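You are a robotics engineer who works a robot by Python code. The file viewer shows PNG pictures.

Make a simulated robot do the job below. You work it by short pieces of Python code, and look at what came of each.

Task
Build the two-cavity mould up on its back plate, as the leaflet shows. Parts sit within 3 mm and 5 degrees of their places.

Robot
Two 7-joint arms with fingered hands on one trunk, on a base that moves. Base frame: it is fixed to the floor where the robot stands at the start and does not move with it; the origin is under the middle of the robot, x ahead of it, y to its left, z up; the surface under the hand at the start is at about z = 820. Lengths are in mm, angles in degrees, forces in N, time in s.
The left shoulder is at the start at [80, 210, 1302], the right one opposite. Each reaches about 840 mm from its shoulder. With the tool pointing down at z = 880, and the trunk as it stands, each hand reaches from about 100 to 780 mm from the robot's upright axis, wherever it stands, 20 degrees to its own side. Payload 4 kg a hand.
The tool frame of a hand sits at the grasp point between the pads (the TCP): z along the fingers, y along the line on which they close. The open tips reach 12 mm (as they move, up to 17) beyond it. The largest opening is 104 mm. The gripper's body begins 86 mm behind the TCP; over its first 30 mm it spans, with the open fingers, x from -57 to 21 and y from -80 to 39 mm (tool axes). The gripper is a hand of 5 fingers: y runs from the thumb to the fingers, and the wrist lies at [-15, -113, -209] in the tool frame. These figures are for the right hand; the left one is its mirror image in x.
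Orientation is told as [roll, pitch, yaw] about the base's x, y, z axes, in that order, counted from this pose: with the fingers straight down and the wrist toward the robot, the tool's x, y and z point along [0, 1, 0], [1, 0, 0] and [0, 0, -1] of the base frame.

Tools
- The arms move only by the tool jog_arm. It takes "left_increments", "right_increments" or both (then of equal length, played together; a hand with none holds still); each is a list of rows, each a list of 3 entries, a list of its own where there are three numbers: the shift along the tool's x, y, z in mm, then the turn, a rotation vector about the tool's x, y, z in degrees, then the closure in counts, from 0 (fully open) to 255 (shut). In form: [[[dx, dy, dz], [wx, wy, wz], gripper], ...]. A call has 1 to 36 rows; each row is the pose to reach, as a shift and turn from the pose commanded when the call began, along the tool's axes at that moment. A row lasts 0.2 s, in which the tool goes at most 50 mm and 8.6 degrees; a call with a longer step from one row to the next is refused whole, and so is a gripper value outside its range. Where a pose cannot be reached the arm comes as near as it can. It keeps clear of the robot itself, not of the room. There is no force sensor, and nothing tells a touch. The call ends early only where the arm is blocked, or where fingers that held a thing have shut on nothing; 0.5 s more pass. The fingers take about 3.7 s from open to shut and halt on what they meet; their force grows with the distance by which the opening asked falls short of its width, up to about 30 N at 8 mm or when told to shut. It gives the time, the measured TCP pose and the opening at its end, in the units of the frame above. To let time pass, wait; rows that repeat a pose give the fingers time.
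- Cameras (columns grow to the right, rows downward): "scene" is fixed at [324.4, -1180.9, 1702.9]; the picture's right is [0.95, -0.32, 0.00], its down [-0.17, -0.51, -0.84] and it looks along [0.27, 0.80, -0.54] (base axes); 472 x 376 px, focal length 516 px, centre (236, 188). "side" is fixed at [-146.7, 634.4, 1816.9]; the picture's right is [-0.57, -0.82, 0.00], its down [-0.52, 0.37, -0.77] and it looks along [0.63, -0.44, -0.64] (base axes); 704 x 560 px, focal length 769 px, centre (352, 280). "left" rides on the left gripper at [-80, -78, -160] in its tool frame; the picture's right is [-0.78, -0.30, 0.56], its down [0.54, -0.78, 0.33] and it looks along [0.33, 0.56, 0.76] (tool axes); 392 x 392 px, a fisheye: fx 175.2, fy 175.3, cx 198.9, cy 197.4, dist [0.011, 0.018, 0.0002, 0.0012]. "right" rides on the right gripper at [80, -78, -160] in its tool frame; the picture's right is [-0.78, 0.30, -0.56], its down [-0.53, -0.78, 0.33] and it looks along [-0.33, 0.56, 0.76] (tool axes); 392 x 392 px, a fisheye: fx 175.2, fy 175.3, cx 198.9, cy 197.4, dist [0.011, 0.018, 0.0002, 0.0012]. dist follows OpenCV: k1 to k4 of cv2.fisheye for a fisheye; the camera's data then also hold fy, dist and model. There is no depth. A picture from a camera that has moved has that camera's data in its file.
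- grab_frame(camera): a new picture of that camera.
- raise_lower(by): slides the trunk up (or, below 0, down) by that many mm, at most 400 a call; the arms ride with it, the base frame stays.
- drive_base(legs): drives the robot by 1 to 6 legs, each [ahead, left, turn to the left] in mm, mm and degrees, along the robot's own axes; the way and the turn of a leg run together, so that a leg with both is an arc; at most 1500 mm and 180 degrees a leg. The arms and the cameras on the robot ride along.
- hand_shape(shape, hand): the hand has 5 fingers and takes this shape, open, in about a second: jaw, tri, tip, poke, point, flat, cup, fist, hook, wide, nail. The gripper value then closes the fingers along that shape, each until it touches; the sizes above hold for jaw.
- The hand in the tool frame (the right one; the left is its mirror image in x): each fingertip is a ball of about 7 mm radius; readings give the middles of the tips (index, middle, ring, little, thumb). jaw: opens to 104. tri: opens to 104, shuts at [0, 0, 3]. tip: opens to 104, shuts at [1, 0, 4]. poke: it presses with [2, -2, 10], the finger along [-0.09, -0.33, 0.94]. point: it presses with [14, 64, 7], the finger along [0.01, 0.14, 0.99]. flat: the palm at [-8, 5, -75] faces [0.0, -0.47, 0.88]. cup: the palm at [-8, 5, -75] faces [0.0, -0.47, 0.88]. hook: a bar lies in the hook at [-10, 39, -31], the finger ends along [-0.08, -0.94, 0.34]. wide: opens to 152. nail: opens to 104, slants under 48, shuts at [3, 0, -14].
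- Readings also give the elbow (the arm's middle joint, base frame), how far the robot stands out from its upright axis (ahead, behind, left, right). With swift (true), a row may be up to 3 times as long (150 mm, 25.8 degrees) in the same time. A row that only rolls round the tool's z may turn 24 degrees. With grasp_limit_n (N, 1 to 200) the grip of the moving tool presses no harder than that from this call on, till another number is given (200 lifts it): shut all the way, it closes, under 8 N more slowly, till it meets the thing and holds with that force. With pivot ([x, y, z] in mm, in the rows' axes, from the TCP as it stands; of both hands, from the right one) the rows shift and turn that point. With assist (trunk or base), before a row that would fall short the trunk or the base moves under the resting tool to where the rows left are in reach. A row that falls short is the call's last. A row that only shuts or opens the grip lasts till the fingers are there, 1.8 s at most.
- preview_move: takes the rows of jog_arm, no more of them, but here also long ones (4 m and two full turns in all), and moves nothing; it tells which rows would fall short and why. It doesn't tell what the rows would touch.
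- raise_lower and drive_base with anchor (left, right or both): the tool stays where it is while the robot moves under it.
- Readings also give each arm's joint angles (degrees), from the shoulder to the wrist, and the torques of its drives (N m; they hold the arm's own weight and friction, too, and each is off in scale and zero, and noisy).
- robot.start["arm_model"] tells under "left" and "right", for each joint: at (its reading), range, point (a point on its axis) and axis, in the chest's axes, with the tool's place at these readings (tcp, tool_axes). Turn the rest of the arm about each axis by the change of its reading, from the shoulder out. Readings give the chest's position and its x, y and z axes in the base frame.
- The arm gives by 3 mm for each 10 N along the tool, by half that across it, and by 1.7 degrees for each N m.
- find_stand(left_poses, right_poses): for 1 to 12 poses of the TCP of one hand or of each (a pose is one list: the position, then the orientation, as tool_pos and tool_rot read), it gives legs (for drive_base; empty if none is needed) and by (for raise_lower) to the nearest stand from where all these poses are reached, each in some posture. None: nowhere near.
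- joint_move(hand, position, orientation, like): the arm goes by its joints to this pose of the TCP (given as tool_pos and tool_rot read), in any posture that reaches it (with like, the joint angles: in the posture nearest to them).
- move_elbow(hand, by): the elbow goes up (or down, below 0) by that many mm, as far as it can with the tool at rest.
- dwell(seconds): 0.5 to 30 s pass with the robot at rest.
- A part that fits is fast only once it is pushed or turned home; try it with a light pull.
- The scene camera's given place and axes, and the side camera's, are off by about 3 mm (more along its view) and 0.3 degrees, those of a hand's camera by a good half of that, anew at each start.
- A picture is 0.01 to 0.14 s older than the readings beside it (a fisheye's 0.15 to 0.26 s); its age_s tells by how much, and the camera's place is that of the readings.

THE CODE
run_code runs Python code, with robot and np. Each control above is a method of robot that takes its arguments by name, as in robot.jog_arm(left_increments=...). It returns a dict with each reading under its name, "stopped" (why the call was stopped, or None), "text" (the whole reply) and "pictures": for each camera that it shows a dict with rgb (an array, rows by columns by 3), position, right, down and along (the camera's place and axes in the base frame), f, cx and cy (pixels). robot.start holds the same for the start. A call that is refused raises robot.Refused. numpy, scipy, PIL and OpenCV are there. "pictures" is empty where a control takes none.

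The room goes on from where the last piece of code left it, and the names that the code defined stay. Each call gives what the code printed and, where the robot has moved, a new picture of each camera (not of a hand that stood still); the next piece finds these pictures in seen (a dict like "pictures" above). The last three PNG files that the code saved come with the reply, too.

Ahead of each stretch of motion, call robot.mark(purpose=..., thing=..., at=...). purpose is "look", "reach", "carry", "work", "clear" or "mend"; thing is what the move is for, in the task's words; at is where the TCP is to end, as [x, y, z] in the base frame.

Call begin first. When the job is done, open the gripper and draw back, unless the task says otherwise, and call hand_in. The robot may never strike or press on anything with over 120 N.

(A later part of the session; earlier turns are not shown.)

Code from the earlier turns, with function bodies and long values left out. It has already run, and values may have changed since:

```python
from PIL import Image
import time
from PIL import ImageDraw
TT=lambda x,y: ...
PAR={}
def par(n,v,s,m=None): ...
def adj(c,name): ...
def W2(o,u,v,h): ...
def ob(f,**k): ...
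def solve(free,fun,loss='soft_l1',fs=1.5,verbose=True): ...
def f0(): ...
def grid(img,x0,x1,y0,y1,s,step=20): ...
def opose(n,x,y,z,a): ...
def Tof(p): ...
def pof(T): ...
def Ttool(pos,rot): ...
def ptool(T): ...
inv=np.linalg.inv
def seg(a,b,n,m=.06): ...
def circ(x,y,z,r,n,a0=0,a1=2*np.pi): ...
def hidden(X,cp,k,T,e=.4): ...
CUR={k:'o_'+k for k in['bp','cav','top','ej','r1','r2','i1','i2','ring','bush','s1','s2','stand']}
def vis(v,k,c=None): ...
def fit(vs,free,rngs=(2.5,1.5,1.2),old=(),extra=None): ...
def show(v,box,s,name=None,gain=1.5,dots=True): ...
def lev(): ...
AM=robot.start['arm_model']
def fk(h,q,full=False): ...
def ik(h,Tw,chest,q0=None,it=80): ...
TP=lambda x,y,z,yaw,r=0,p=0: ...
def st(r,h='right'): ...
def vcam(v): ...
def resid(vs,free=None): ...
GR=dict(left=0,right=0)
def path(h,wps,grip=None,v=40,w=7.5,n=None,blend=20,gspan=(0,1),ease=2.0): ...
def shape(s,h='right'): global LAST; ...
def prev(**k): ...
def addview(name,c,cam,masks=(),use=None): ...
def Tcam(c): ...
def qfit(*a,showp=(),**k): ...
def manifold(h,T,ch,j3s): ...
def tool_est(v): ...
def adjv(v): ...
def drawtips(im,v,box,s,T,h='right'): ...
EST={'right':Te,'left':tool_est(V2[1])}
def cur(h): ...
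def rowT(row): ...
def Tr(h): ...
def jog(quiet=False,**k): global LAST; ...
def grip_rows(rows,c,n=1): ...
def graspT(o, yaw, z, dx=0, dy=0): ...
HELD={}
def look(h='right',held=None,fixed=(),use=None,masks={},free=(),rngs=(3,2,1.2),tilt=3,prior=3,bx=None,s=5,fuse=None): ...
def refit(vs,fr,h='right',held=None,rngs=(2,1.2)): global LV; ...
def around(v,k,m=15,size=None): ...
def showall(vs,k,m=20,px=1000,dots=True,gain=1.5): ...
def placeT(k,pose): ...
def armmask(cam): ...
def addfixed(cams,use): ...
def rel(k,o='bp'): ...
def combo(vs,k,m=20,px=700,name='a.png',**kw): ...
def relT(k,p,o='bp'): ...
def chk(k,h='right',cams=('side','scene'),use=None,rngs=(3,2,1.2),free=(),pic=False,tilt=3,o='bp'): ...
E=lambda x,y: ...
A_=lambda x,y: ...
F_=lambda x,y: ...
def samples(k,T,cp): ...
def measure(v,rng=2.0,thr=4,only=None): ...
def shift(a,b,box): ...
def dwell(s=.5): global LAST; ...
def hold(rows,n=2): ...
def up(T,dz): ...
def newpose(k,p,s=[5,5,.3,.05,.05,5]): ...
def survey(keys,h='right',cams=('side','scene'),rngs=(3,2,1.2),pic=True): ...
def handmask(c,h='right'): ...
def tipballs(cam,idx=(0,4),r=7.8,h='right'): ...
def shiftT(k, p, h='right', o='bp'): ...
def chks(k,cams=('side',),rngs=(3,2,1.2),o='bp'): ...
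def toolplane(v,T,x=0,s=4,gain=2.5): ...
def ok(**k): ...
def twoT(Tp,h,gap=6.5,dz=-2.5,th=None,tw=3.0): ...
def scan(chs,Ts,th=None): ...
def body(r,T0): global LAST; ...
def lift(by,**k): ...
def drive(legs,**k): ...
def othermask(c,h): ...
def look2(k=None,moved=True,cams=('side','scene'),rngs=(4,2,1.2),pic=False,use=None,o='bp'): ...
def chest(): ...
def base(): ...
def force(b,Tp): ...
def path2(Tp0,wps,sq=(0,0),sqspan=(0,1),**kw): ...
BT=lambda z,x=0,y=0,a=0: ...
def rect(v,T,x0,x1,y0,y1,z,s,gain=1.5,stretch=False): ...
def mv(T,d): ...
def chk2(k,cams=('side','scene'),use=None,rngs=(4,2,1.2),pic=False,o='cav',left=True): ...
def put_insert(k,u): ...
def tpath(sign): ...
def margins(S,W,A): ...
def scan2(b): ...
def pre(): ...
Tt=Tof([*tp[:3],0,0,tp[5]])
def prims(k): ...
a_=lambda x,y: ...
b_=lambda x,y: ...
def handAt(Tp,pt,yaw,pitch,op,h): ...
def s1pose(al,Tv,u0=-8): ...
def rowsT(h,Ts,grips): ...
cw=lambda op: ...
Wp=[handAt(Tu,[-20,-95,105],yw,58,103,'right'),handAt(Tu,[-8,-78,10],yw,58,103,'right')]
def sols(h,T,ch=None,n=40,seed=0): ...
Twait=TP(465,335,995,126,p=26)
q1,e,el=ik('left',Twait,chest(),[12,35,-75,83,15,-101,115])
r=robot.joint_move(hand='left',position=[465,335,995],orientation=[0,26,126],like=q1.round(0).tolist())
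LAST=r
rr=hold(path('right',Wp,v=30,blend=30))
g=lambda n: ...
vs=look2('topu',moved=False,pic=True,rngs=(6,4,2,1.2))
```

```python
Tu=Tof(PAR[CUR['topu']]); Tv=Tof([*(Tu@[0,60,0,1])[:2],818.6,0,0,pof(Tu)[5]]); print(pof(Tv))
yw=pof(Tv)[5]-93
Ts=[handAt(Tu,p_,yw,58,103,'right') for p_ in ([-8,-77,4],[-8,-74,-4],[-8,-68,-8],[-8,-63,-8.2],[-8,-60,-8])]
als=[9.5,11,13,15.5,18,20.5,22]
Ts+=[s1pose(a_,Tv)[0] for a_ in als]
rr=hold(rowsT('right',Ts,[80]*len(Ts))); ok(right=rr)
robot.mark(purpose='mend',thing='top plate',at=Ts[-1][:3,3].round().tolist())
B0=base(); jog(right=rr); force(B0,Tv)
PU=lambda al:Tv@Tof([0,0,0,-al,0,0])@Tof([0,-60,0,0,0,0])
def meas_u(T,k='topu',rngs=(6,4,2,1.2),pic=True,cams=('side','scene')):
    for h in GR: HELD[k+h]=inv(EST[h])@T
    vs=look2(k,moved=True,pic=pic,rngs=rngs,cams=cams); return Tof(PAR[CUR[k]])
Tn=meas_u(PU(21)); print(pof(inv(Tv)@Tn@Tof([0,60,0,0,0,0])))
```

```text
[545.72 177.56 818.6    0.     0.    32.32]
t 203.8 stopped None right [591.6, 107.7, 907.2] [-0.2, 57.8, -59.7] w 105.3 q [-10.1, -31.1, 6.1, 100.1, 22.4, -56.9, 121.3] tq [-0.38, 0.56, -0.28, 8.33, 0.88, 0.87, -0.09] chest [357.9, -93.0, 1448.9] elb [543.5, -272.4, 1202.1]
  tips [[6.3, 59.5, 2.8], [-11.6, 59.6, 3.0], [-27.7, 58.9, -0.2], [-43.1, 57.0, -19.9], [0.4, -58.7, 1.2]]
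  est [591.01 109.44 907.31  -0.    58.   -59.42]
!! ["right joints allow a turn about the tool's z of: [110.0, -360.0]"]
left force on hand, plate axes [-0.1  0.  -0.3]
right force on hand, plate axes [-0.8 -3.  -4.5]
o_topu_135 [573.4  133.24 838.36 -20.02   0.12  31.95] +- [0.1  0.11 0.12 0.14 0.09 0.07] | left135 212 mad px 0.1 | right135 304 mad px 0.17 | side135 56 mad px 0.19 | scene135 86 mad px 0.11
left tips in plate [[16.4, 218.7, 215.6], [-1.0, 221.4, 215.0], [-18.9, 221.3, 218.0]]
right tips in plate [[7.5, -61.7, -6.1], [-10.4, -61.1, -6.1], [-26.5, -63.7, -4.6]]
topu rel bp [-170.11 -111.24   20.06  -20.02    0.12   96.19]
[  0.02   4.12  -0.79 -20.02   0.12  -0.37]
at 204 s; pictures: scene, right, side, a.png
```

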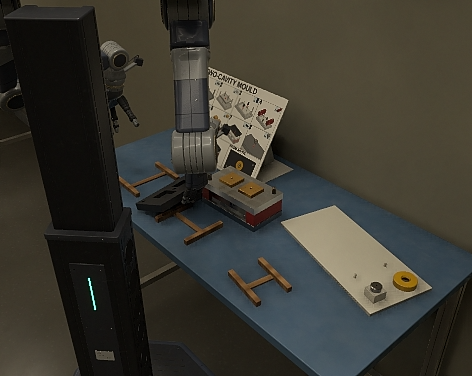

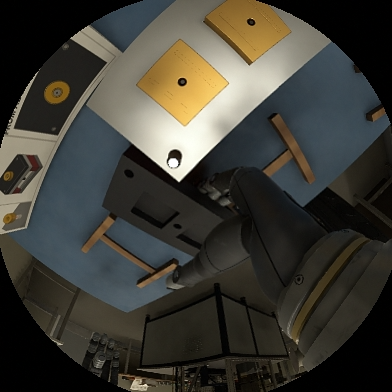

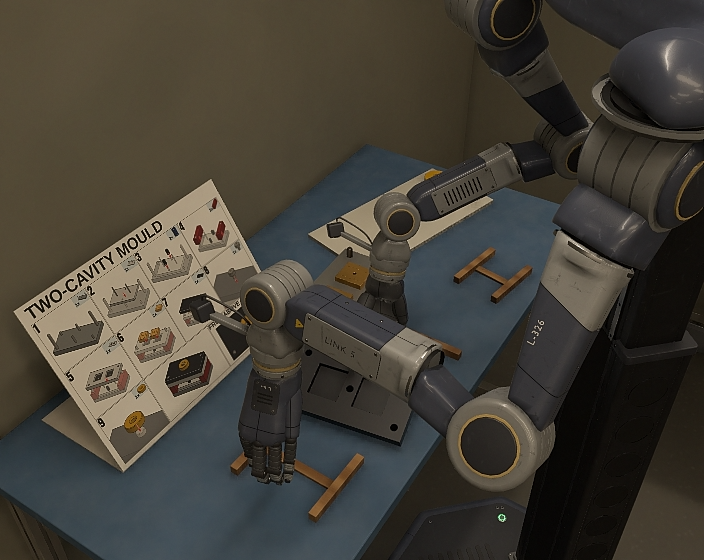

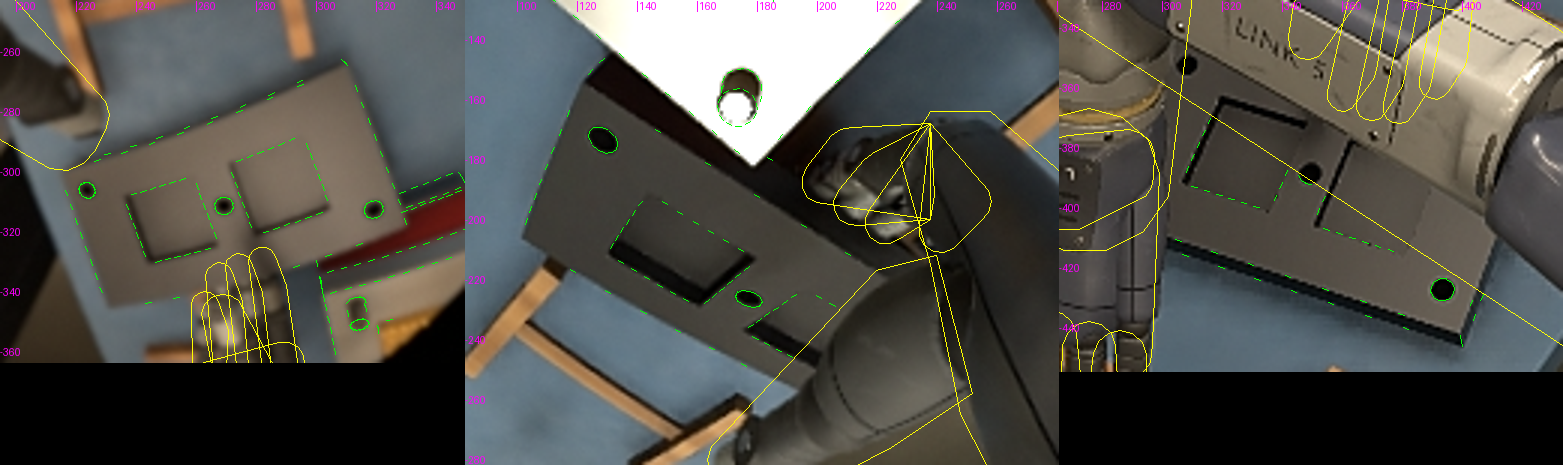

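```python
print(pof(Tt))
```

```text
[512.47 280.11 833.96   0.     0.    21.88]
at 204 s; pictures: none, as the robot has not moved
```

```python
def rectg(v,T,x0,x1,y0,y1,z,s,gain=1.5,step=20):
    I=Image.fromarray(rect(v,T,x0,x1,y0,y1,z,s,gain)); dr=ImageDraw.Draw(I)
    for X_ in range(int(np.ceil(x0/step))*step,int(x1),step):
        dr.text(((X_-x0)*s+2,2),str(X_),fill=(255,0,255))
        for Y_ in range(int(np.ceil(y0/step))*step,int(y1),step):
            a1,b1=(X_-x0)*s,(y1-Y_)*s; dr.line([a1-3,b1,a1+3,b1],fill=(0,255,0)); dr.line([a1,b1-3,a1,b1+3],fill=(0,255,0))
    for Y_ in range(int(np.ceil(y0/step))*step,int(y1),step): dr.text((2,(y1-Y_)*s),str(Y_),fill=(255,0,255))
    return np.array(I)
Image.fromarray(np.hstack([rectg(vs[0],Tv,-130,140,-20,200,15.4,2.8),rectg(vs[1],Tv,-130,140,-20,200,15.4,2.8)])).save('/tmp/a.png')
```

```text
at 204 s; pictures: a.png
```

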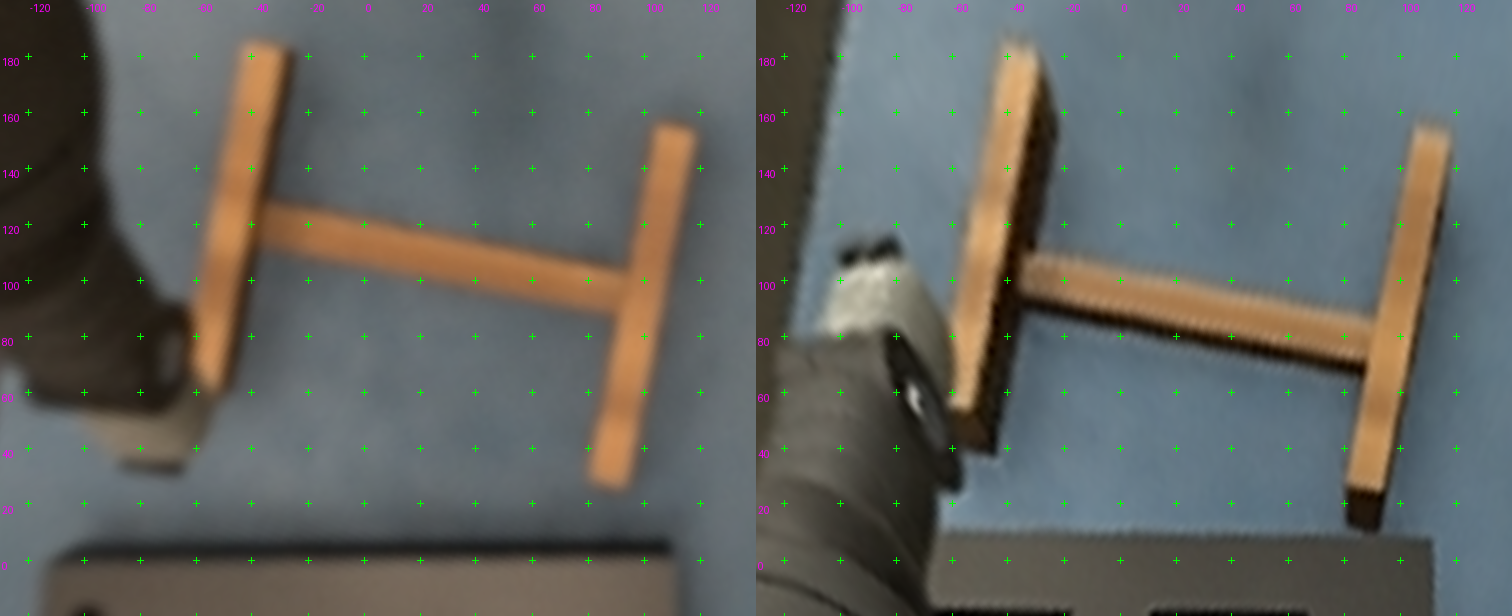

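```python
Tv0=Tv.copy()
def pivotT(Tn): return Tof([*(Tn@[0,60,0,1])[:3],0,0,pof(Tn)[5]])
Tv=pivotT(Tn)
def s1pose(al,Tv,u0=-7.5):
    dep=np.interp(al,[20,32,50,55,70,90],[-0.5,1.5,3,5,17,19]); pit=np.interp(al,[9,32,62,90],[58,58,32,28]); op=np.interp(al,[9,35,72,90],[103,103,36,32])
    return handAt(Tv@Tof([0,0,0,-al,0,0])@Tof([0,-60,0,0,0,0]),[u0,-60+dep,-6.0],pof(Tv)[5]-90-np.interp(al,[20,40,90],[1.7,2,1]),pit,op,'right'),op
S_=[s1pose(a_,Tv) for a_ in np.arange(22,91,3)]
print(robot.preview_move(right_increments=rowsT('right',[s_[0] for s_ in S_],[cw(s_[1]) for s_ in S_]))['text'])
print(ptool(s1pose(20,Tv)[0]),ptool(EST['right']))
S_=[s1pose(a_,Tv) for a_ in [21,23,26,29,32,35,38,41,44,47,50,52.5,54,55]]
rr=hold(rowsT('right',[s_[0] for s_ in S_],[cw(s_[1]) for s_ in S_])); ok(right=rr)
robot.mark(purpose='mend',thing='top plate',at=S_[-1][0][:3,3].round().tolist())
jog(right=rr); force(B0,Tv)
Tn=meas_u(PU(55)); print(pof(inv(Tv0)@Tn@Tof([0,60,0,0,0,0])))
```

```text
every row is in reach
right fingertips at the last pose, as now bent (base frame): [[570.0, 152.0, 905.0], [555.0, 143.0, 905.0], [542.0, 133.0, 908.0], [532.0, 119.0, 926.0], [511.0, 237.0, 962.0]]
[591.83 108.01 904.85   0.    58.   -59.75] [591.4  108.29 905.7   -0.26  57.98 -59.6 ]
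t 207.2 stopped None right [565.1, 149.3, 938.3] [0.5, 37.9, -59.5] w 67.9 q [-13.3, -14.0, -10.2, 102.2, -2.3, -87.3, 149.8] tq [-0.13, 2.35, -0.13, 5.9, -0.06, -0.06, -0.02] chest [357.4, -93.6, 1449.0] elb [569.4, -197.1, 1163.0]
  tips [[5.7, 40.8, 3.3], [-11.1, 40.4, 3.8], [-27.0, 41.3, -0.5], [-41.8, 43.1, -11.8], [-0.1, -40.3, 3.5]]
  est [567.52 147.09 936.23   0.    38.07 -59.75]
!! ["right joints allow a turn about the tool's z of: [50.0, -200.0]"]
left force on hand, plate axes [-0.1 -0.1 -0. ]
right force on hand, plate axes [-0.4  0.2 -3.1]
o_topu_136 [562.32 150.93 861.93 -60.82   2.92  29.1 ] +- [0.19 0.18 0.31 0.32 0.28 0.16] | left136 129 mad px 0.12 | right136 398 mad px 0.12 | side136 36 mad px 0.22 | scene136 26 mad px 0.21
left tips in plate [[-2.4, 35.1, 277.1], [-19.8, 37.8, 277.0], [-37.8, 36.1, 278.1]]
right tips in plate [[6.2, -58.8, -6.4], [-10.6, -57.7, -6.8], [-26.5, -61.1, -9.0]]
topu rel bp [-190.85 -113.52   43.64  -60.82    2.92   93.33]
[ -1.23  -2.03  -8.99 -60.82   2.92  -3.22]
at 207 s; pictures: scene, right, side, a.png
```

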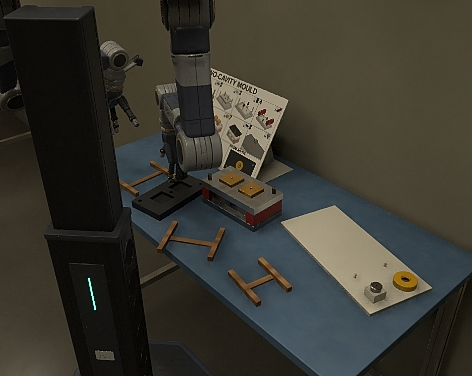

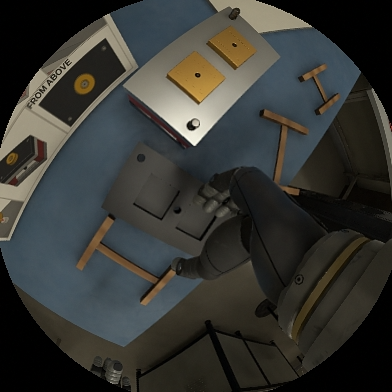

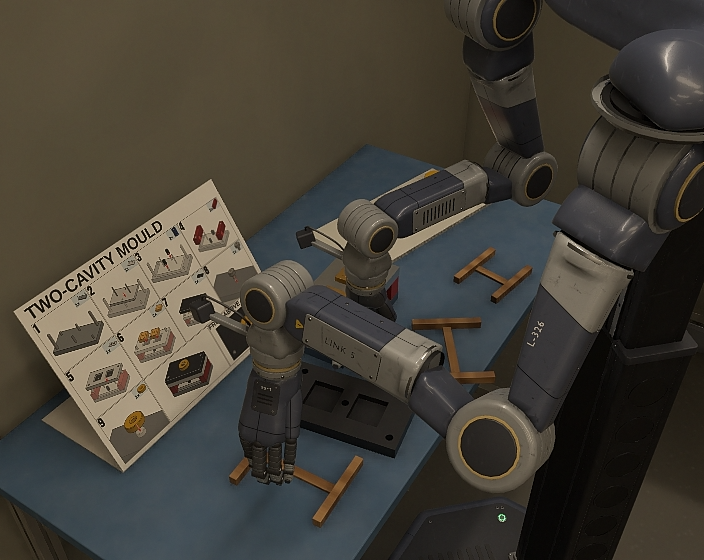

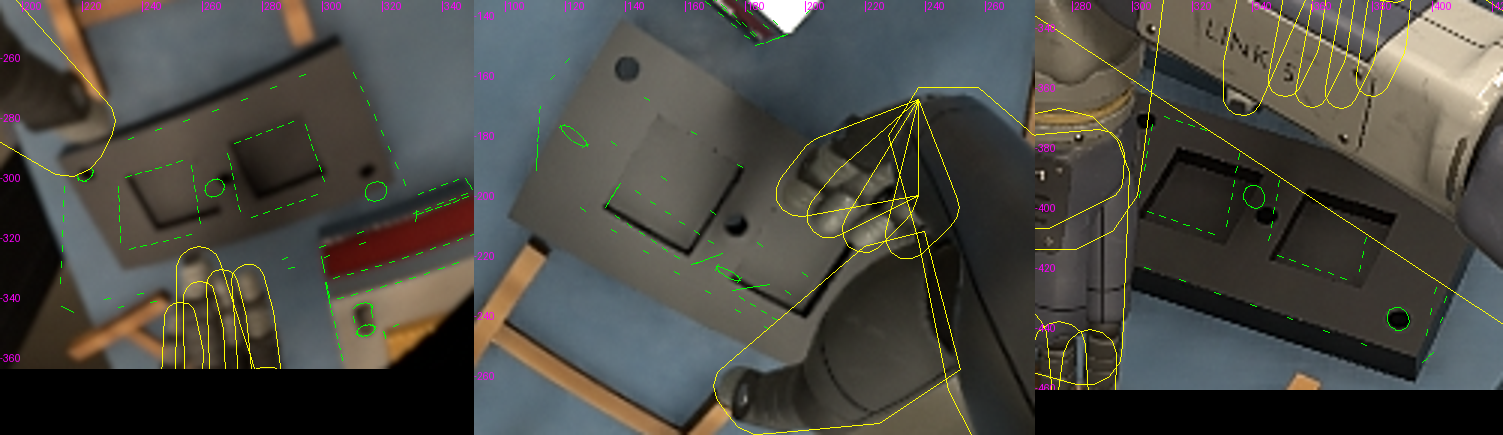

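```python
Image.fromarray(np.hstack([rectg(vs[0],Tv0,-160,160,-160,220,22,2.3),rectg(vs[1],Tv0,-160,160,-160,220,22,2.3)])).save('/tmp/a.png')
Tw_=Tof([0,0,818.5,0,0,0])
Image.fromarray(np.hstack([rectg(vs[3],Tw_,380,760,-220,400,15.4,1.3,step=40),rectg(vs[2],Tw_,380,760,-220,400,15.4,1.3,step=40),rectg(vs[1],Tw_,380,760,-220,400,15.4,1.3,step=40)])).save('/tmp/b.png')
```

```text
at 207 s; pictures: a.png, b.png
```

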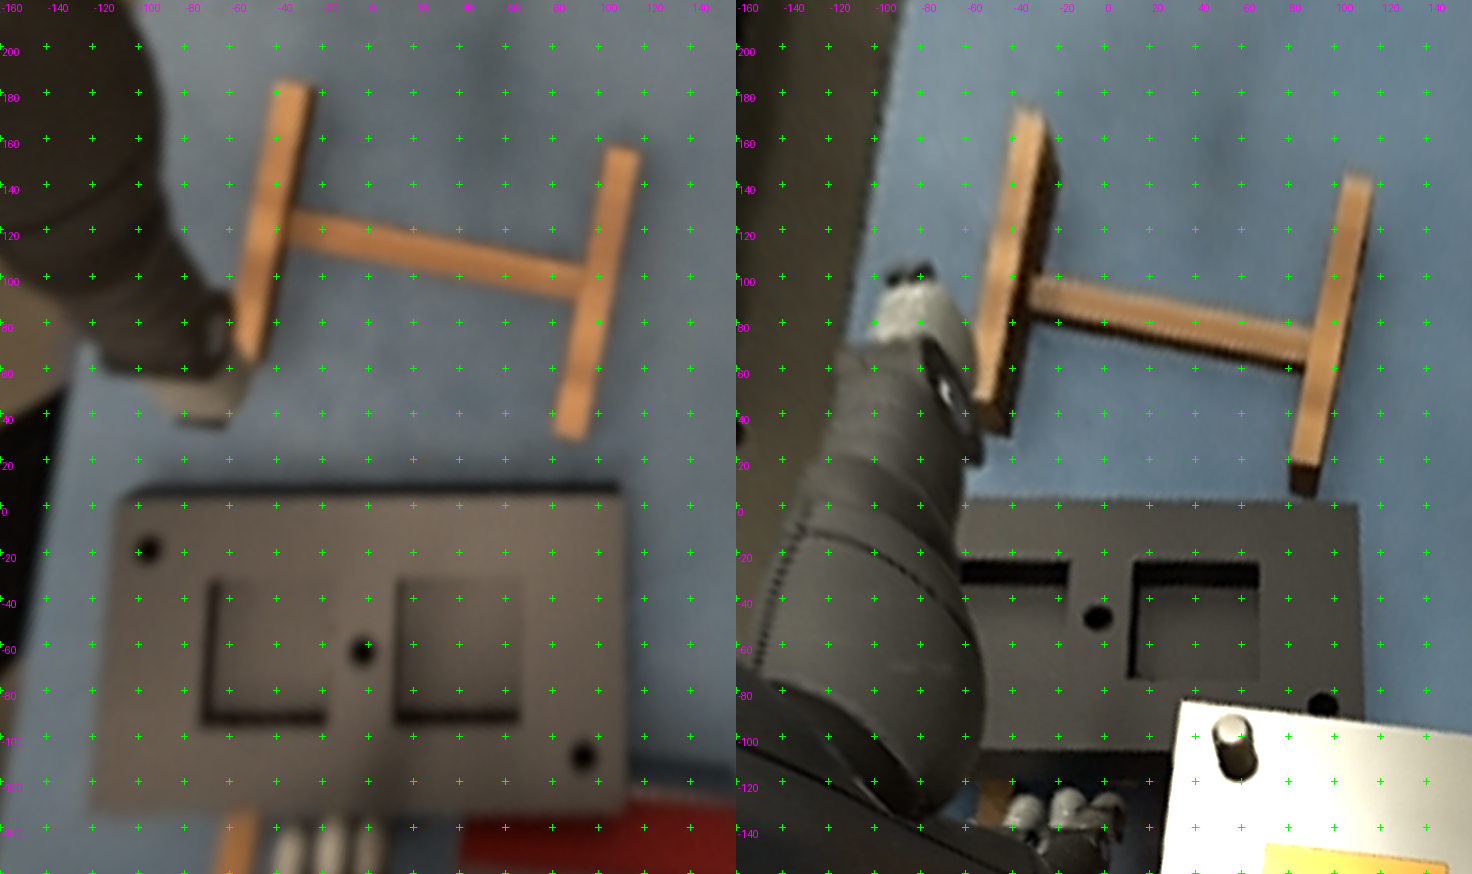

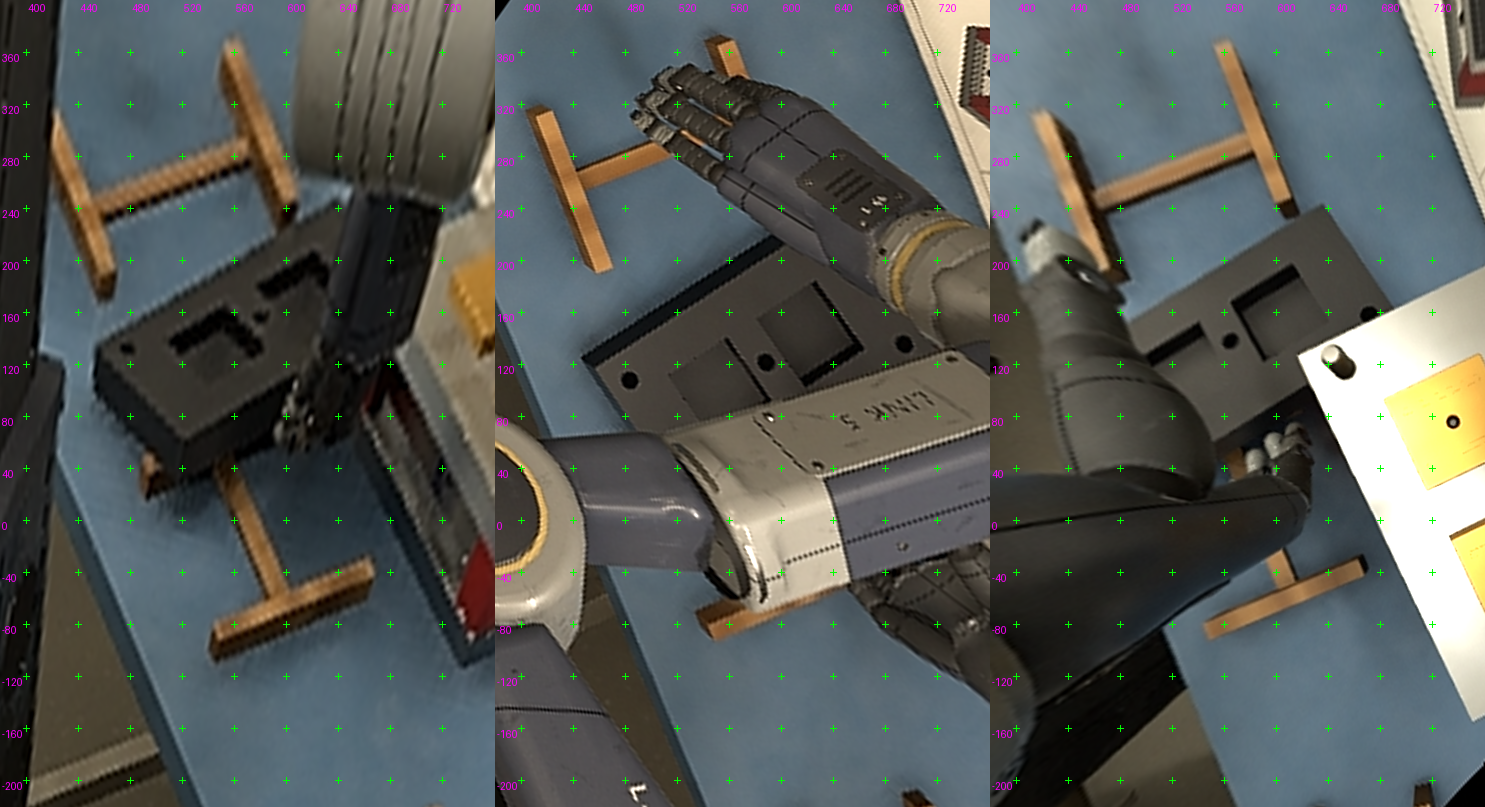

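```python
print(ptool(EST['left']),ptool(EST['right']))
EST['left']=Ttool([462.9,336.2,993.78],[0.05,25.75,125.83])
_k=CUR.pop('topu')
for k_ in ['cav']: vs=look2('cav',moved=False,pic=False,rngs=(4,2,1.2))
print(ptool(EST['left']),ptool(EST['right']))
Image.fromarray(np.hstack([rectg(vs[0],Tv0,-160,160,-160,220,22,2.3),rectg(vs[1],Tv0,-160,160,-160,220,22,2.3)])).save('/tmp/a.png')
Image.fromarray(np.hstack([rectg(vs[3],Tw_,380,760,-260,400,15.4,1.3,step=40),rectg(vs[2],Tw_,380,760,-260,400,15.4,1.3,step=40),rectg(vs[1],Tw_,380,760,-260,400,15.4,1.3,step=40)])).save('/tmp/b.png')
```

```text
[462.49 335.69 994.13   0.18  25.76 125.98] [566.29 148.2  937.44   0.54  38.03 -59.38]
o_cav_138 [748.05  28.45 877.92   0.18  -0.06 -64.46] +- [0.1  0.09 0.11 0.05 0.04 0.06] | left137 136 mad px 0.1 | right137 372 mad px 0.1 | side137 12 mad px 0.1 | scene137 123 mad px 0.1
left tips in plate [[-449.4, -127.3, 89.1], [-449.7, -144.8, 87.6], [-448.6, -162.7, 90.7]]
right tips in plate [[-157.0, -103.8, 32.4], [-156.3, -120.6, 32.2], [-151.6, -136.1, 35.0]]
cav rel bp [ 0.19  0.49 59.62  0.17 -0.06 -0.23]
[462.66 336.   993.97   0.13  25.77 125.91] [566.35 148.42 937.56   0.49  38.03 -59.45]
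at 207 s; pictures: a.png, b.png
```

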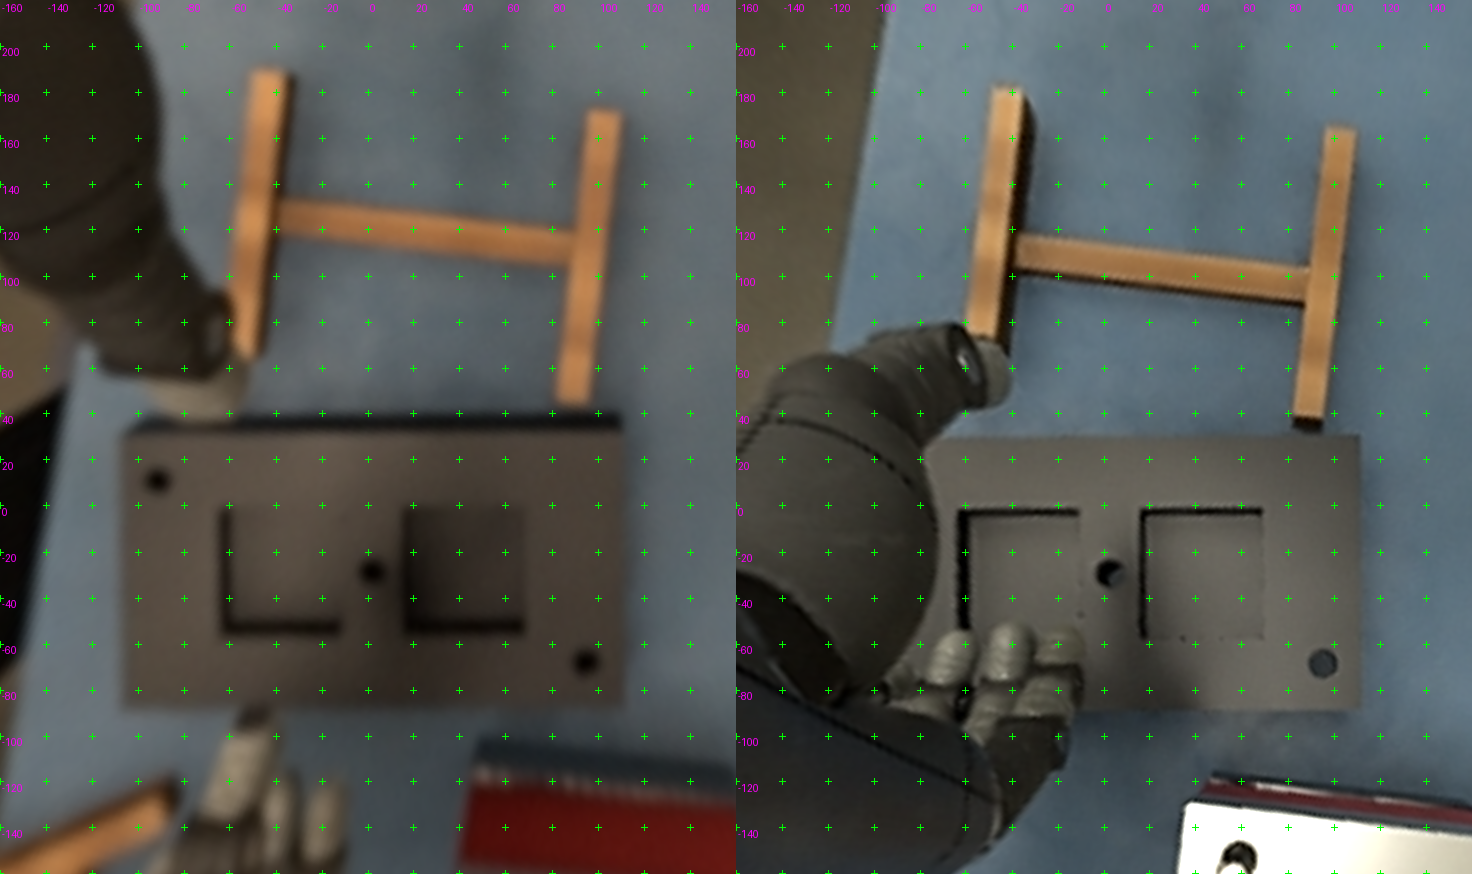

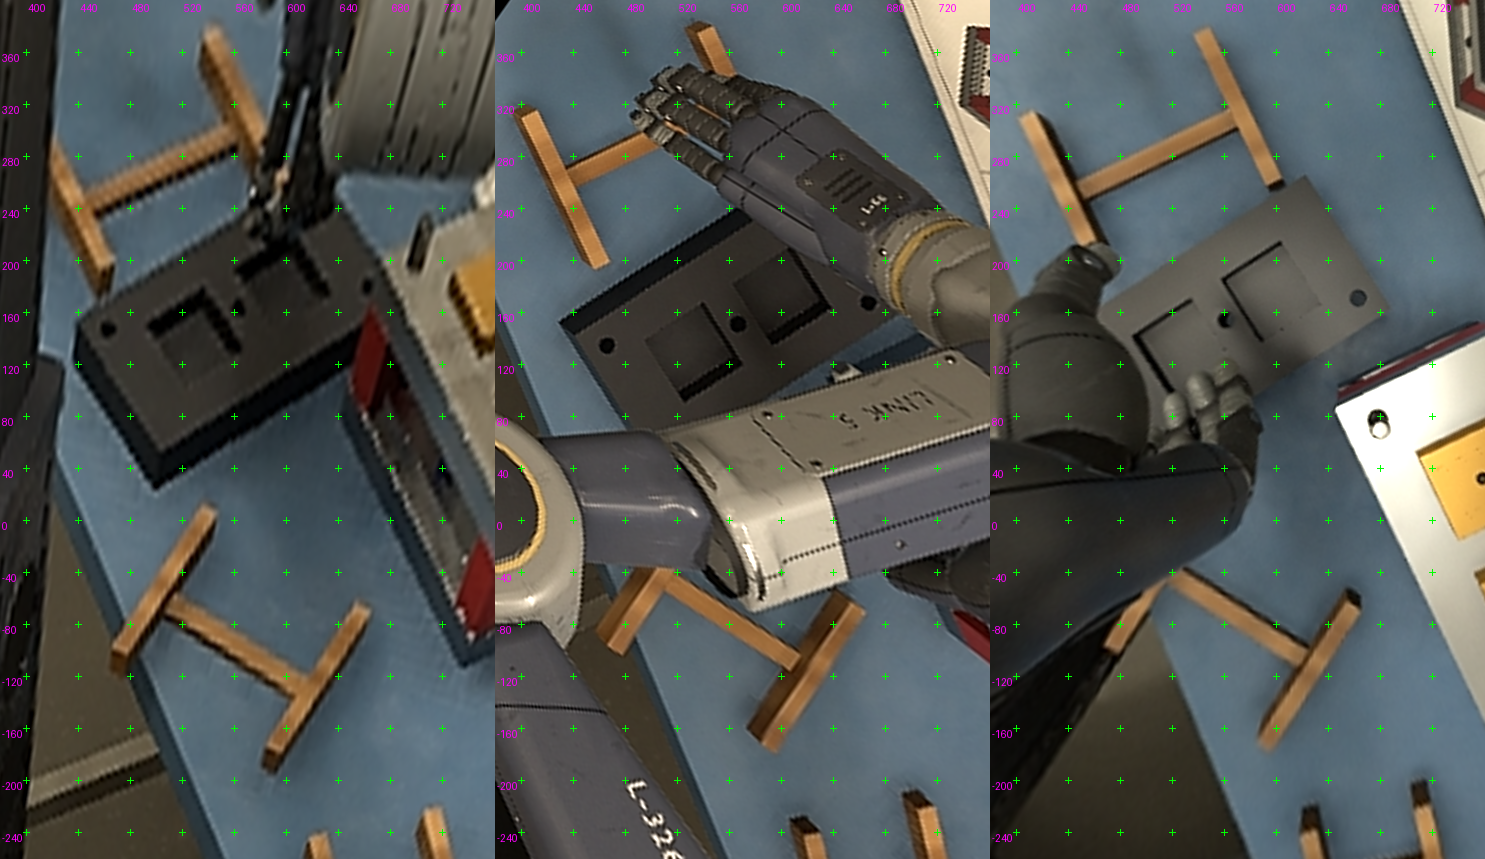

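```python
CUR['topu']=_k
newpose('topu',pof(Tv0@Tof([1,-28,0,0,0,.6])))
vs=look2('topu',moved=False,pic=True,rngs=(4,2,1.2)); Tu=Tof(PAR[CUR['topu']])
print(PAR['d_pk2'],PAR['eu'],PAR['d_top'])
TN=Tof([0,0,0,0,0,22.8]); NM=lambda n,m,z:(TN@[n,m,z,1])[:3]
print(inv(TN)@Tu[:,3])
TH0=Tof([560,-78,818.5,0,0,-33])
Image.fromarray(np.hstack([rectg(vs[i_],TH0,-100,100,-90,90,15.4,2.6) for i_ in (3,2,1)])).save('/tmp/b.png')
```

```text
o_topu_141 [562.19 154.03 817.99  -0.01  -0.01  32.56] +- [0.09 0.09 0.11 0.05 0.04 0.07] | left140 243 mad px 0.11 | right140 442 mad px 0.11 | side140 91 mad px 0.1 | scene140 116 mad px 0.1
left tips in plate [[17.4, 255.9, 148.0], [0.1, 258.3, 146.5], [-17.8, 259.5, 149.5]]
right tips in plate [[5.0, -37.4, 91.9], [-11.7, -36.1, 91.6], [-27.8, -38.8, 94.3]]
topu rel bp [-193.7  -112.3    -0.3    -0.     -0.     96.79]
[27. 28.] [39.98] [110.19  60.11  21.95]
[577.95 -75.86 817.99   1.  ]
at 207 s; pictures: a.png, b.png
```

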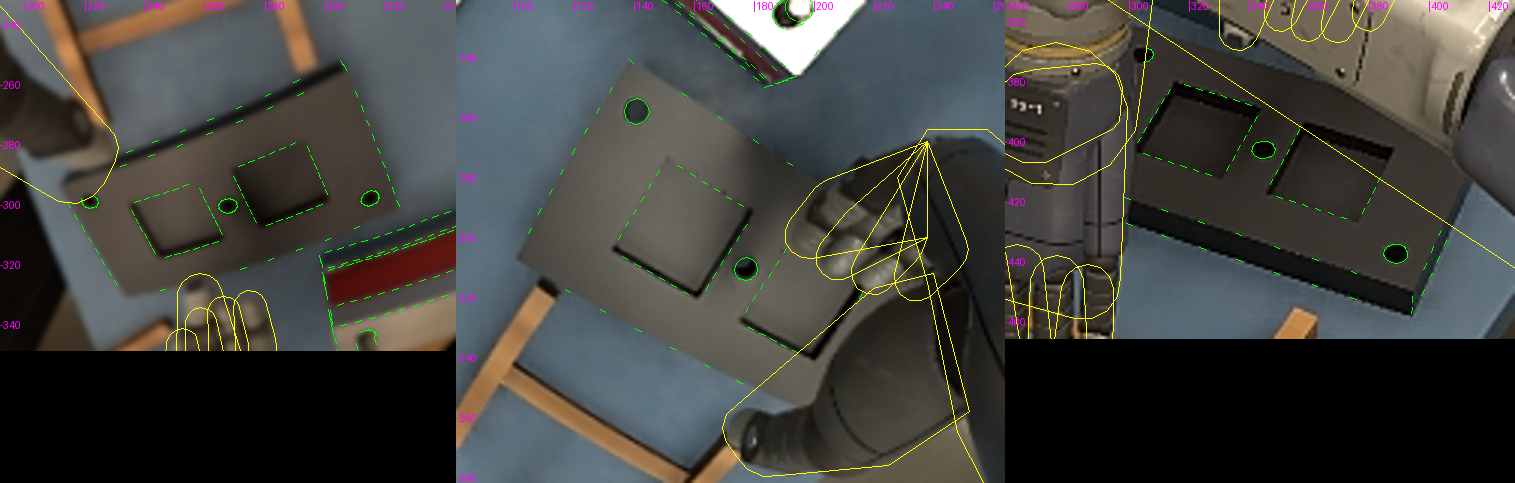

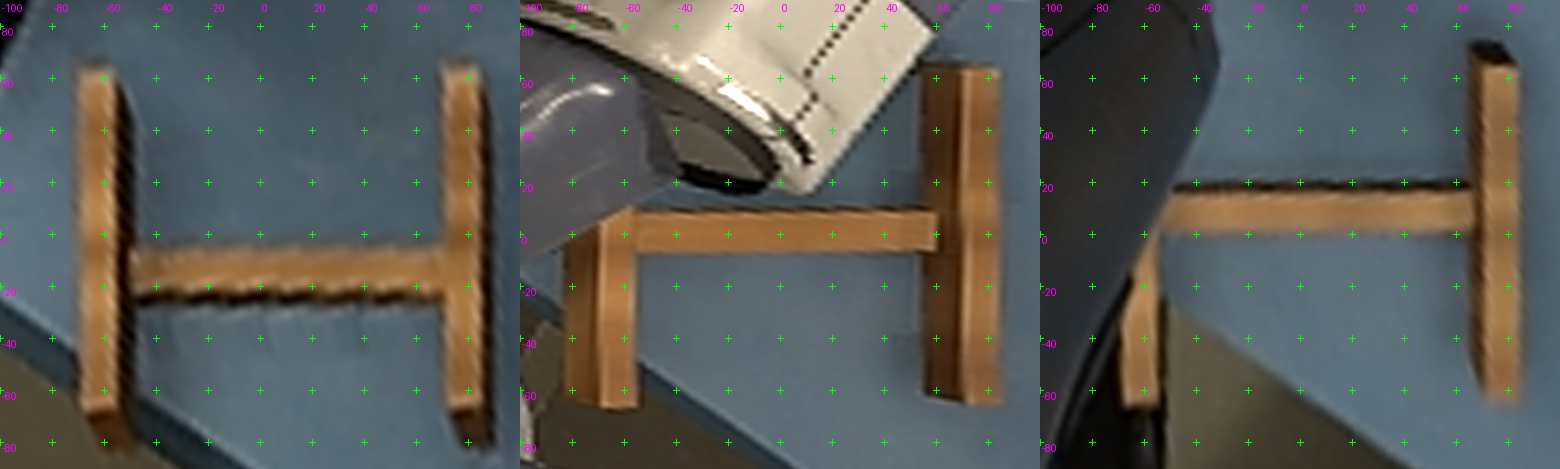

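```python
def NP(n,m,z,yaw,p): return TP(*NM(n,m,z),22.8+yaw,p=p)
def seqL():
    o=[NP(335,-73,829,0,-65),NP(400,-73,829,0,-65)]
    for b_ in (20,45,70,90): o.append(NP(582-182*np.cos(np.radians(b_))+11*np.sin(np.radians(b_))-b_*.3,-73,818+182*np.sin(np.radians(b_))+11*np.cos(np.radians(b_)),0,max(-65,b_-80)))
    o+=[NP(540,-160,1030,30,10),NP(535,-250,1030,60,10),NP(535,-331,1015,90,10)]
    for b_ in (65,45,25,3): o.append(NP(535,-331+190*np.cos(np.radians(b_)),830+190*np.sin(np.radians(b_)),90,min(55,100-b_)))
    o+=[NP(535,-133,960,90,55),NP(700,-176,960,93,55),NP(700,-176,925,93,55)]
    return o
def seqR(): return [NP(535,-309,850,-90,55),NP(535,-309,960,-90,55),NP(700,-352,960,-87,55),NP(700,-352,925,-87,55)]
def run_seq(h,Ts,ch_,q):
    rg=np.array(AM[h]['range']); out=[]
    for T_ in Ts:
        q,e_,el_=ik(h,T_,ch_,q,it=50); out.append((q.copy(),(np.minimum(q-rg[:,0],rg[:,1]-q).min() if e_<2 else -e_),el_))
    return out
t0_=time.time(); RES=[]
for nb in (-50,30,110,190,262):
  for mb in (-380,-297):
    for zb in (1300,1380,1450):
        ch_=Tof([*NM(nb,mb,zb),0,0,22.8])
        a1=run_seq('left',seqL()[8::-1],ch_,[0,30,-40,80,0,-100,90])[::-1]; a2=run_seq('left',seqL()[9:],ch_,a1[-1][0]); a3=run_seq('right',seqR(),ch_,[-10,-30,10,100,20,-60,100])
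        print(nb,mb,zb,[int(o_[1]) for o_ in a1+a2],[int(o_[1]) for o_ in a3])
print(time.time()-t0_)
```

```text
-50 -380 1300 [30, 25, 40, 42, 39, 27, 16, 5, 0, 1, 9, 18, 28, 16, -252, -271] [24, 22, -304, -321]
-50 -380 1380 [13, 8, 25, 57, 56, 40, 26, 14, 10, 13, 22, 28, -50, 24, -306, -332] [-83, 31, -347, -371]
-50 -380 1450 [-162, -187, 11, 59, 67, 47, 37, 23, 16, 25, 28, -27, -208, 18, -360, -389] [-188, 10, -396, -423]
-50 -297 1300 [40, 48, 39, 38, 43, 29, 12, 3, 9, 4, 15, 24, 36, 25, -233, -253] [33, 15, -279, -297]
-50 -297 1380 [27, 19, 48, 52, 55, 41, 23, 13, -30, 16, 25, 34, 8, 26, -290, -316] [8, 28, -325, -350]
-50 -297 1450 [-159, -192, 26, 52, 66, 52, 34, 24, -125, 28, 31, 9, -172, 28, -349, -378] [-138, 25, -376, -404]
30 -380 1300 [-66, -31, -59, 9, 33, 36, 40, 29, -4, 26, 25, 27, 30, 24, 7, -25] [31, 13, -73, -111]
30 -380 1380 [23, 21, 34, 26, 44, 31, 25, 12, -5, 6, 11, 21, 35, 18, -95, -146] [38, 25, -162, -203]
30 -380 1450 [-151, -151, 16, 47, 54, 43, 33, 17, 8, 16, 23, 33, 13, 23, -196, -241] [9, 38, -242, -282]
30 -297 1300 [-372, -241, -213, 0, 30, 36, 35, 16, -45, 13, 25, 28, 31, 25, 15, 6] [25, 8, 0, -53]
30 -297 1380 [27, 28, 41, 35, 40, 31, 22, 8, 1, 6, 13, 21, 34, 12, -63, -123] [40, 20, -118, -165]
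30 -297 1450 [-145, -154, 34, 39, 51, 43, 29, 15, 12, 17, 26, 35, 24, 25, -174, -224] [25, 32, -210, -254]
110 -380 1300 [-104, -66, -134, -32, 21, 32, 31, 29, 2, 30, 26, 27, 28, 25, 26, 28] [27, 8, 20, 26]
110 -380 1380 [7, 5, -61, -62, 24, 26, 27, 17, -12, 18, 24, 27, 32, 24, 32, 34] [42, 22, 32, 24]
110 -380 1450 [-176, -114, 30, 18, 43, 39, 31, 13, 0, 12, 19, 27, 40, 17, 25, 11] [42, 34, 12, -55]
110 -297 1300 [-406, -378, -409, -216, 16, 35, 30, 24, -74, 27, 27, 28, 29, 26, 28, 29] [22, 3, 17, 24]
110 -297 1380 [17, 25, 32, 20, 27, 28, 23, 13, -23, 10, 18, 25, 32, 21, 33, 36] [36, 17, 27, 32]
110 -297 1450 [-155, -70, 35, 27, 39, 41, 27, 10, 2, 12, 22, 30, 43, 20, 30, 18] [50, 29, 23, 7]
190 -380 1300 [-510, -392, -237, -102, 10, 26, 14, 12, -3, 27, 27, 27, 27, 26, 26, 27] [27, 6, 12, 19]
190 -380 1380 [-10, 12, 22, 1, 23, 23, 15, -7, -58, -16, 5, 13, 24, 1, 13, 20] [42, 21, 23, 29]
190 -380 1450 [-218, -191, 21, 9, 31, 39, 30, 9, -28, 11, 19, 26, 37, 15, 24, 31] [53, 34, 35, 41]
190 -297 1300 [-451, -414, -441, -516, 4, 21, 14, 8, -214, 6, 27, 26, 25, 27, 27, 28] [23, 1, 9, 18]
190 -297 1380 [3, 15, 24, 6, 18, 27, 10, 2, -47, -5, 12, 21, 32, 8, 16, 24] [37, 17, 18, 25]
190 -297 1450 [-190, -148, 24, 15, 25, 38, 24, 4, -20, 10, 25, 33, 43, 22, 27, 33] [50, 30, 30, 36]
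262 -380 1300 [-13, 4, -233, -146, -49, 13, 0, -18, -18, 13, 20, 21, 18, 26, 26, 27] [29, 7, 10, 17]
262 -380 1380 [-88, -20, 9, 24, 19, 22, 9, -45, -149, -9, 18, 29, 38, 24, -29, -30] [44, 23, 22, 27]
262 -380 1450 [-213, -190, 4, 29, 20, 32, 20, 10, -57, 14, 23, 30, 40, 21, 19, 25] [47, 36, 33, 39]
262 -297 1300 [-458, -420, -446, -559, -134, 7, 7, -20, -170, -21, 17, 19, 11, 19, 35, 33] [26, 3, 3, 12]
262 -297 1380 [-56, 1, 19, -32, 4, 17, 8, -78, -139, -22, 20, 30, 40, 22, 10, 16] [41, 20, 15, 21]
262 -297 1450 [-215, -184, 12, 7, 10, 28, 24, -10, -52, 11, 32, 39, 48, 30, 23, 29] [53, 34, 27, 33]
11.404498100280762
at 207 s; pictures: none, as the robot has not moved
```

```python
def sols(h,T,ch=None,n=40,seed=0):
    ch=chest() if ch is None else ch; rg=np.array(AM[h]['range']); rs=np.random.RandomState(seed); out=[]
    for i in range(n):
        q,e,el=ik(h,T,ch,rg.mean(1)+(rs.rand(7)-.5)*(rg[:,1]-rg[:,0])*.8,it=60)
        if e<1.5 and all(np.abs(q-o[0]).max()>25 for o in out): out.append((q,el,np.minimum(q-rg[:,0],rg[:,1]-q).min()))
    return sorted(out,key=lambda o:-o[2])
for nb,mb,zb in ((110,-370,1380),(30,-370,1360),(-50,-370,1330)):
    ch_=Tof([*NM(nb,mb,zb),0,0,22.8]); print(nb,mb,zb)
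    for o_ in sols('left',seqL()[0],ch_)[:6]: print('   ',o_[0].round(0),(inv(ch_)@np.r_[o_[1],1])[:3].round(0),round(o_[2]))
Tg=TP(*(Tu@[0,2,22,1])[:2],843,pof(Tu)[5]); Tg2=TP(*NM(474,-71,843),22.8)
rr=path('right',[up(Tg,50),Tg,Tg2],v=40); print(len(rr),robot.preview_move(right_increments=rr)['text'])
```

```text
110 -370 1380
    [-25. -22.  29.  22.  -1. 100.  11.] [ -44.  256. -272.] 15
    [-13. -19.  45.  22. -26. 101.  16.] [ -33.  222. -279.] 14
    [-43. -24.   6.  22.  38. 102.   4.] [ -27.  306. -265.] 13
    [   4.  -11.   76.   22.  107. -108. -158.] [  17.  187. -294.] 7
    [-71. -22. -28.  22.  96. 112.  -1.] [  45.  336. -271.] 3
30 -370 1360
    [-24. -22.  30.  38.  -1.  84.  11.] [ -43.  254. -272.] 31
    [-49. -27.  19.  38.  33.  87.   0.] [ -26.  321. -260.] 28
    [  7. -16.  35.  38. -37.  88.  22.] [ -16.  188. -285.] 27
    [  52.  -10.   23.   38.  111.  -96. -151.] [  41.  151. -292.] 19
    [ 56.  -9.  21.  38. -72.  97.  29.] [  47.  150. -293.] 18
-50 -370 1330
    [-27. -19.  34.  49.  -4.  70.  13.] [ -28.  251. -279.] 45
    [-57. -26.  31.  49.  32.  73.  -2.] [ -12.  331. -261.] 40
    [ 26. -12.  16.  49. -42.  76.  27.] [   8.  170. -290.] 39
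    [  66.  -11.   -6.   49.  120.  -82. -148.] [  45.  141. -291.] 24
    [ -83.  -33.   22.   49. -114.  -84.  169.] [  50.  388. -241.] 3
    [ -46.   18.  147.   49.   82.  -98. -145.] [ 144.  125. -280.] 0
20 every row is in reach
right fingertips at the last pose, as now bent (base frame): [[500.0, 140.0, 841.0], [505.0, 124.0, 841.0], [512.0, 110.0, 845.0], [520.0, 97.0, 857.0], [426.0, 103.0, 842.0]]
at 207 s; pictures: scene, side
```

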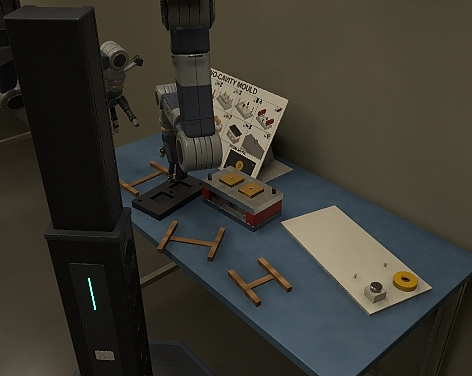

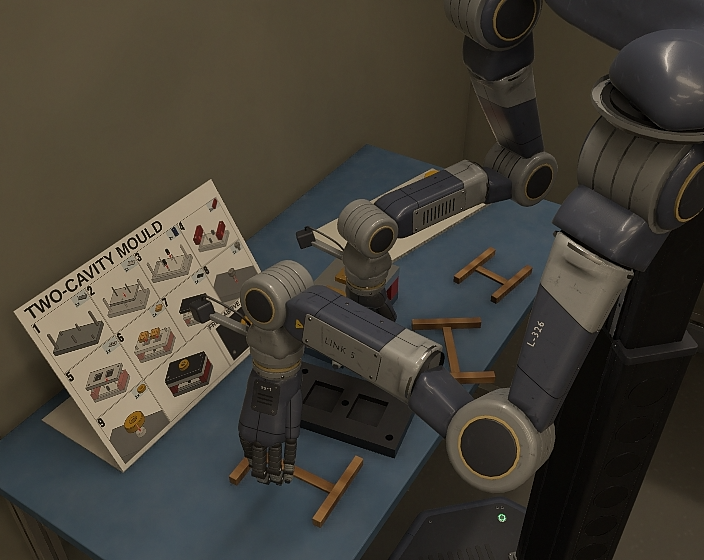

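```python
robot.mark(purpose='mend',thing='top plate',at=Tg[:3,3].round().tolist())
shape('tri','right')
rr=hold(path('right',[up(Tg,22)],grip=125,v=30)); ok(right=rr); jog(right=rr)
vs=look2('topu',moved=False,pic=True,rngs=(6,4,2,1.2)); print(ptool(EST['right']))
print((inv(Tof(PAR[CUR['topu']]))@EST['right']@np.c_[LAST['right_fingertips'],np.ones(5)].T).T[:,:3].round(1))
```

```text
t 208.1 stopped None right [565.1, 149.6, 938.0] [0.4, 38.0, -59.6] w 97.3 q [-13.2, -14.0, -10.2, 102.1, -2.3, -87.3, 149.8] tq [-0.13, 1.86, -0.1, 5.71, -0.09, -0.04, -0.05] chest [357.4, -93.5, 1449.0] elb [568.1, -196.0, 1165.3]
  tips [[9.4, 57.8, 2.9], [-9.3, 57.5, 4.1], [-24.8, -6.8, -52.2], [-36.5, -8.9, -56.0], [0.0, -58.3, 0.8]]
t 211.9 stopped None right [559.9, 155.8, 866.2] [-0.6, 0.1, 32.4] w 52.5 q [-30.9, -10.8, -17.5, 80.7, -42.7, -71.0, 96.9] tq [-0.13, 2.01, -0.12, 5.8, -0.82, -0.12, 0.03] chest [357.3, -93.4, 1449.0] elb [599.4, -179.9, 1153.6]
  tips [[7.8, 33.6, 3.4], [-9.0, 34.1, 4.0], [-24.8, -6.3, -54.6], [-35.6, -7.5, -61.5], [-0.5, -33.6, 3.3]]
  est [561.11 155.72 865.     0.     0.    32.56]
!! ["right joints allow a turn about the tool's z of: [100.0, -100.0]"]
o_topu_143 [562.08 154.01 817.99  -0.02  -0.01  32.63] +- [0.11 0.1  0.11 0.05 0.04 0.06] | left142 226 mad px 0.11 | right142 223 mad px 0.11 | side142 84 mad px 0.1 | scene142 116 mad px 0.1
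left tips in plate [[17.6, 256.0, 148.1], [0.3, 258.4, 146.6], [-17.6, 259.6, 149.5]]
right tips in plate [[33.1, 10.6, 43.9], [33.6, -6.2, 43.4], [-6.6, -21.5, 102.3]]
topu rel bp [-193.73 -112.4    -0.3    -0.02   -0.     96.87]
[560.15 156.13 865.44  -0.51   0.19  32.66]
[[ 33.1  10.6  43.9]
 [ 33.6  -6.2  43.4]
 [ -6.6 -21.5 102.3]
 [ -7.8 -32.3 109.3]
 [-34.1   2.3  44.3]]
at 212 s; pictures: scene, right, side, a.png
```

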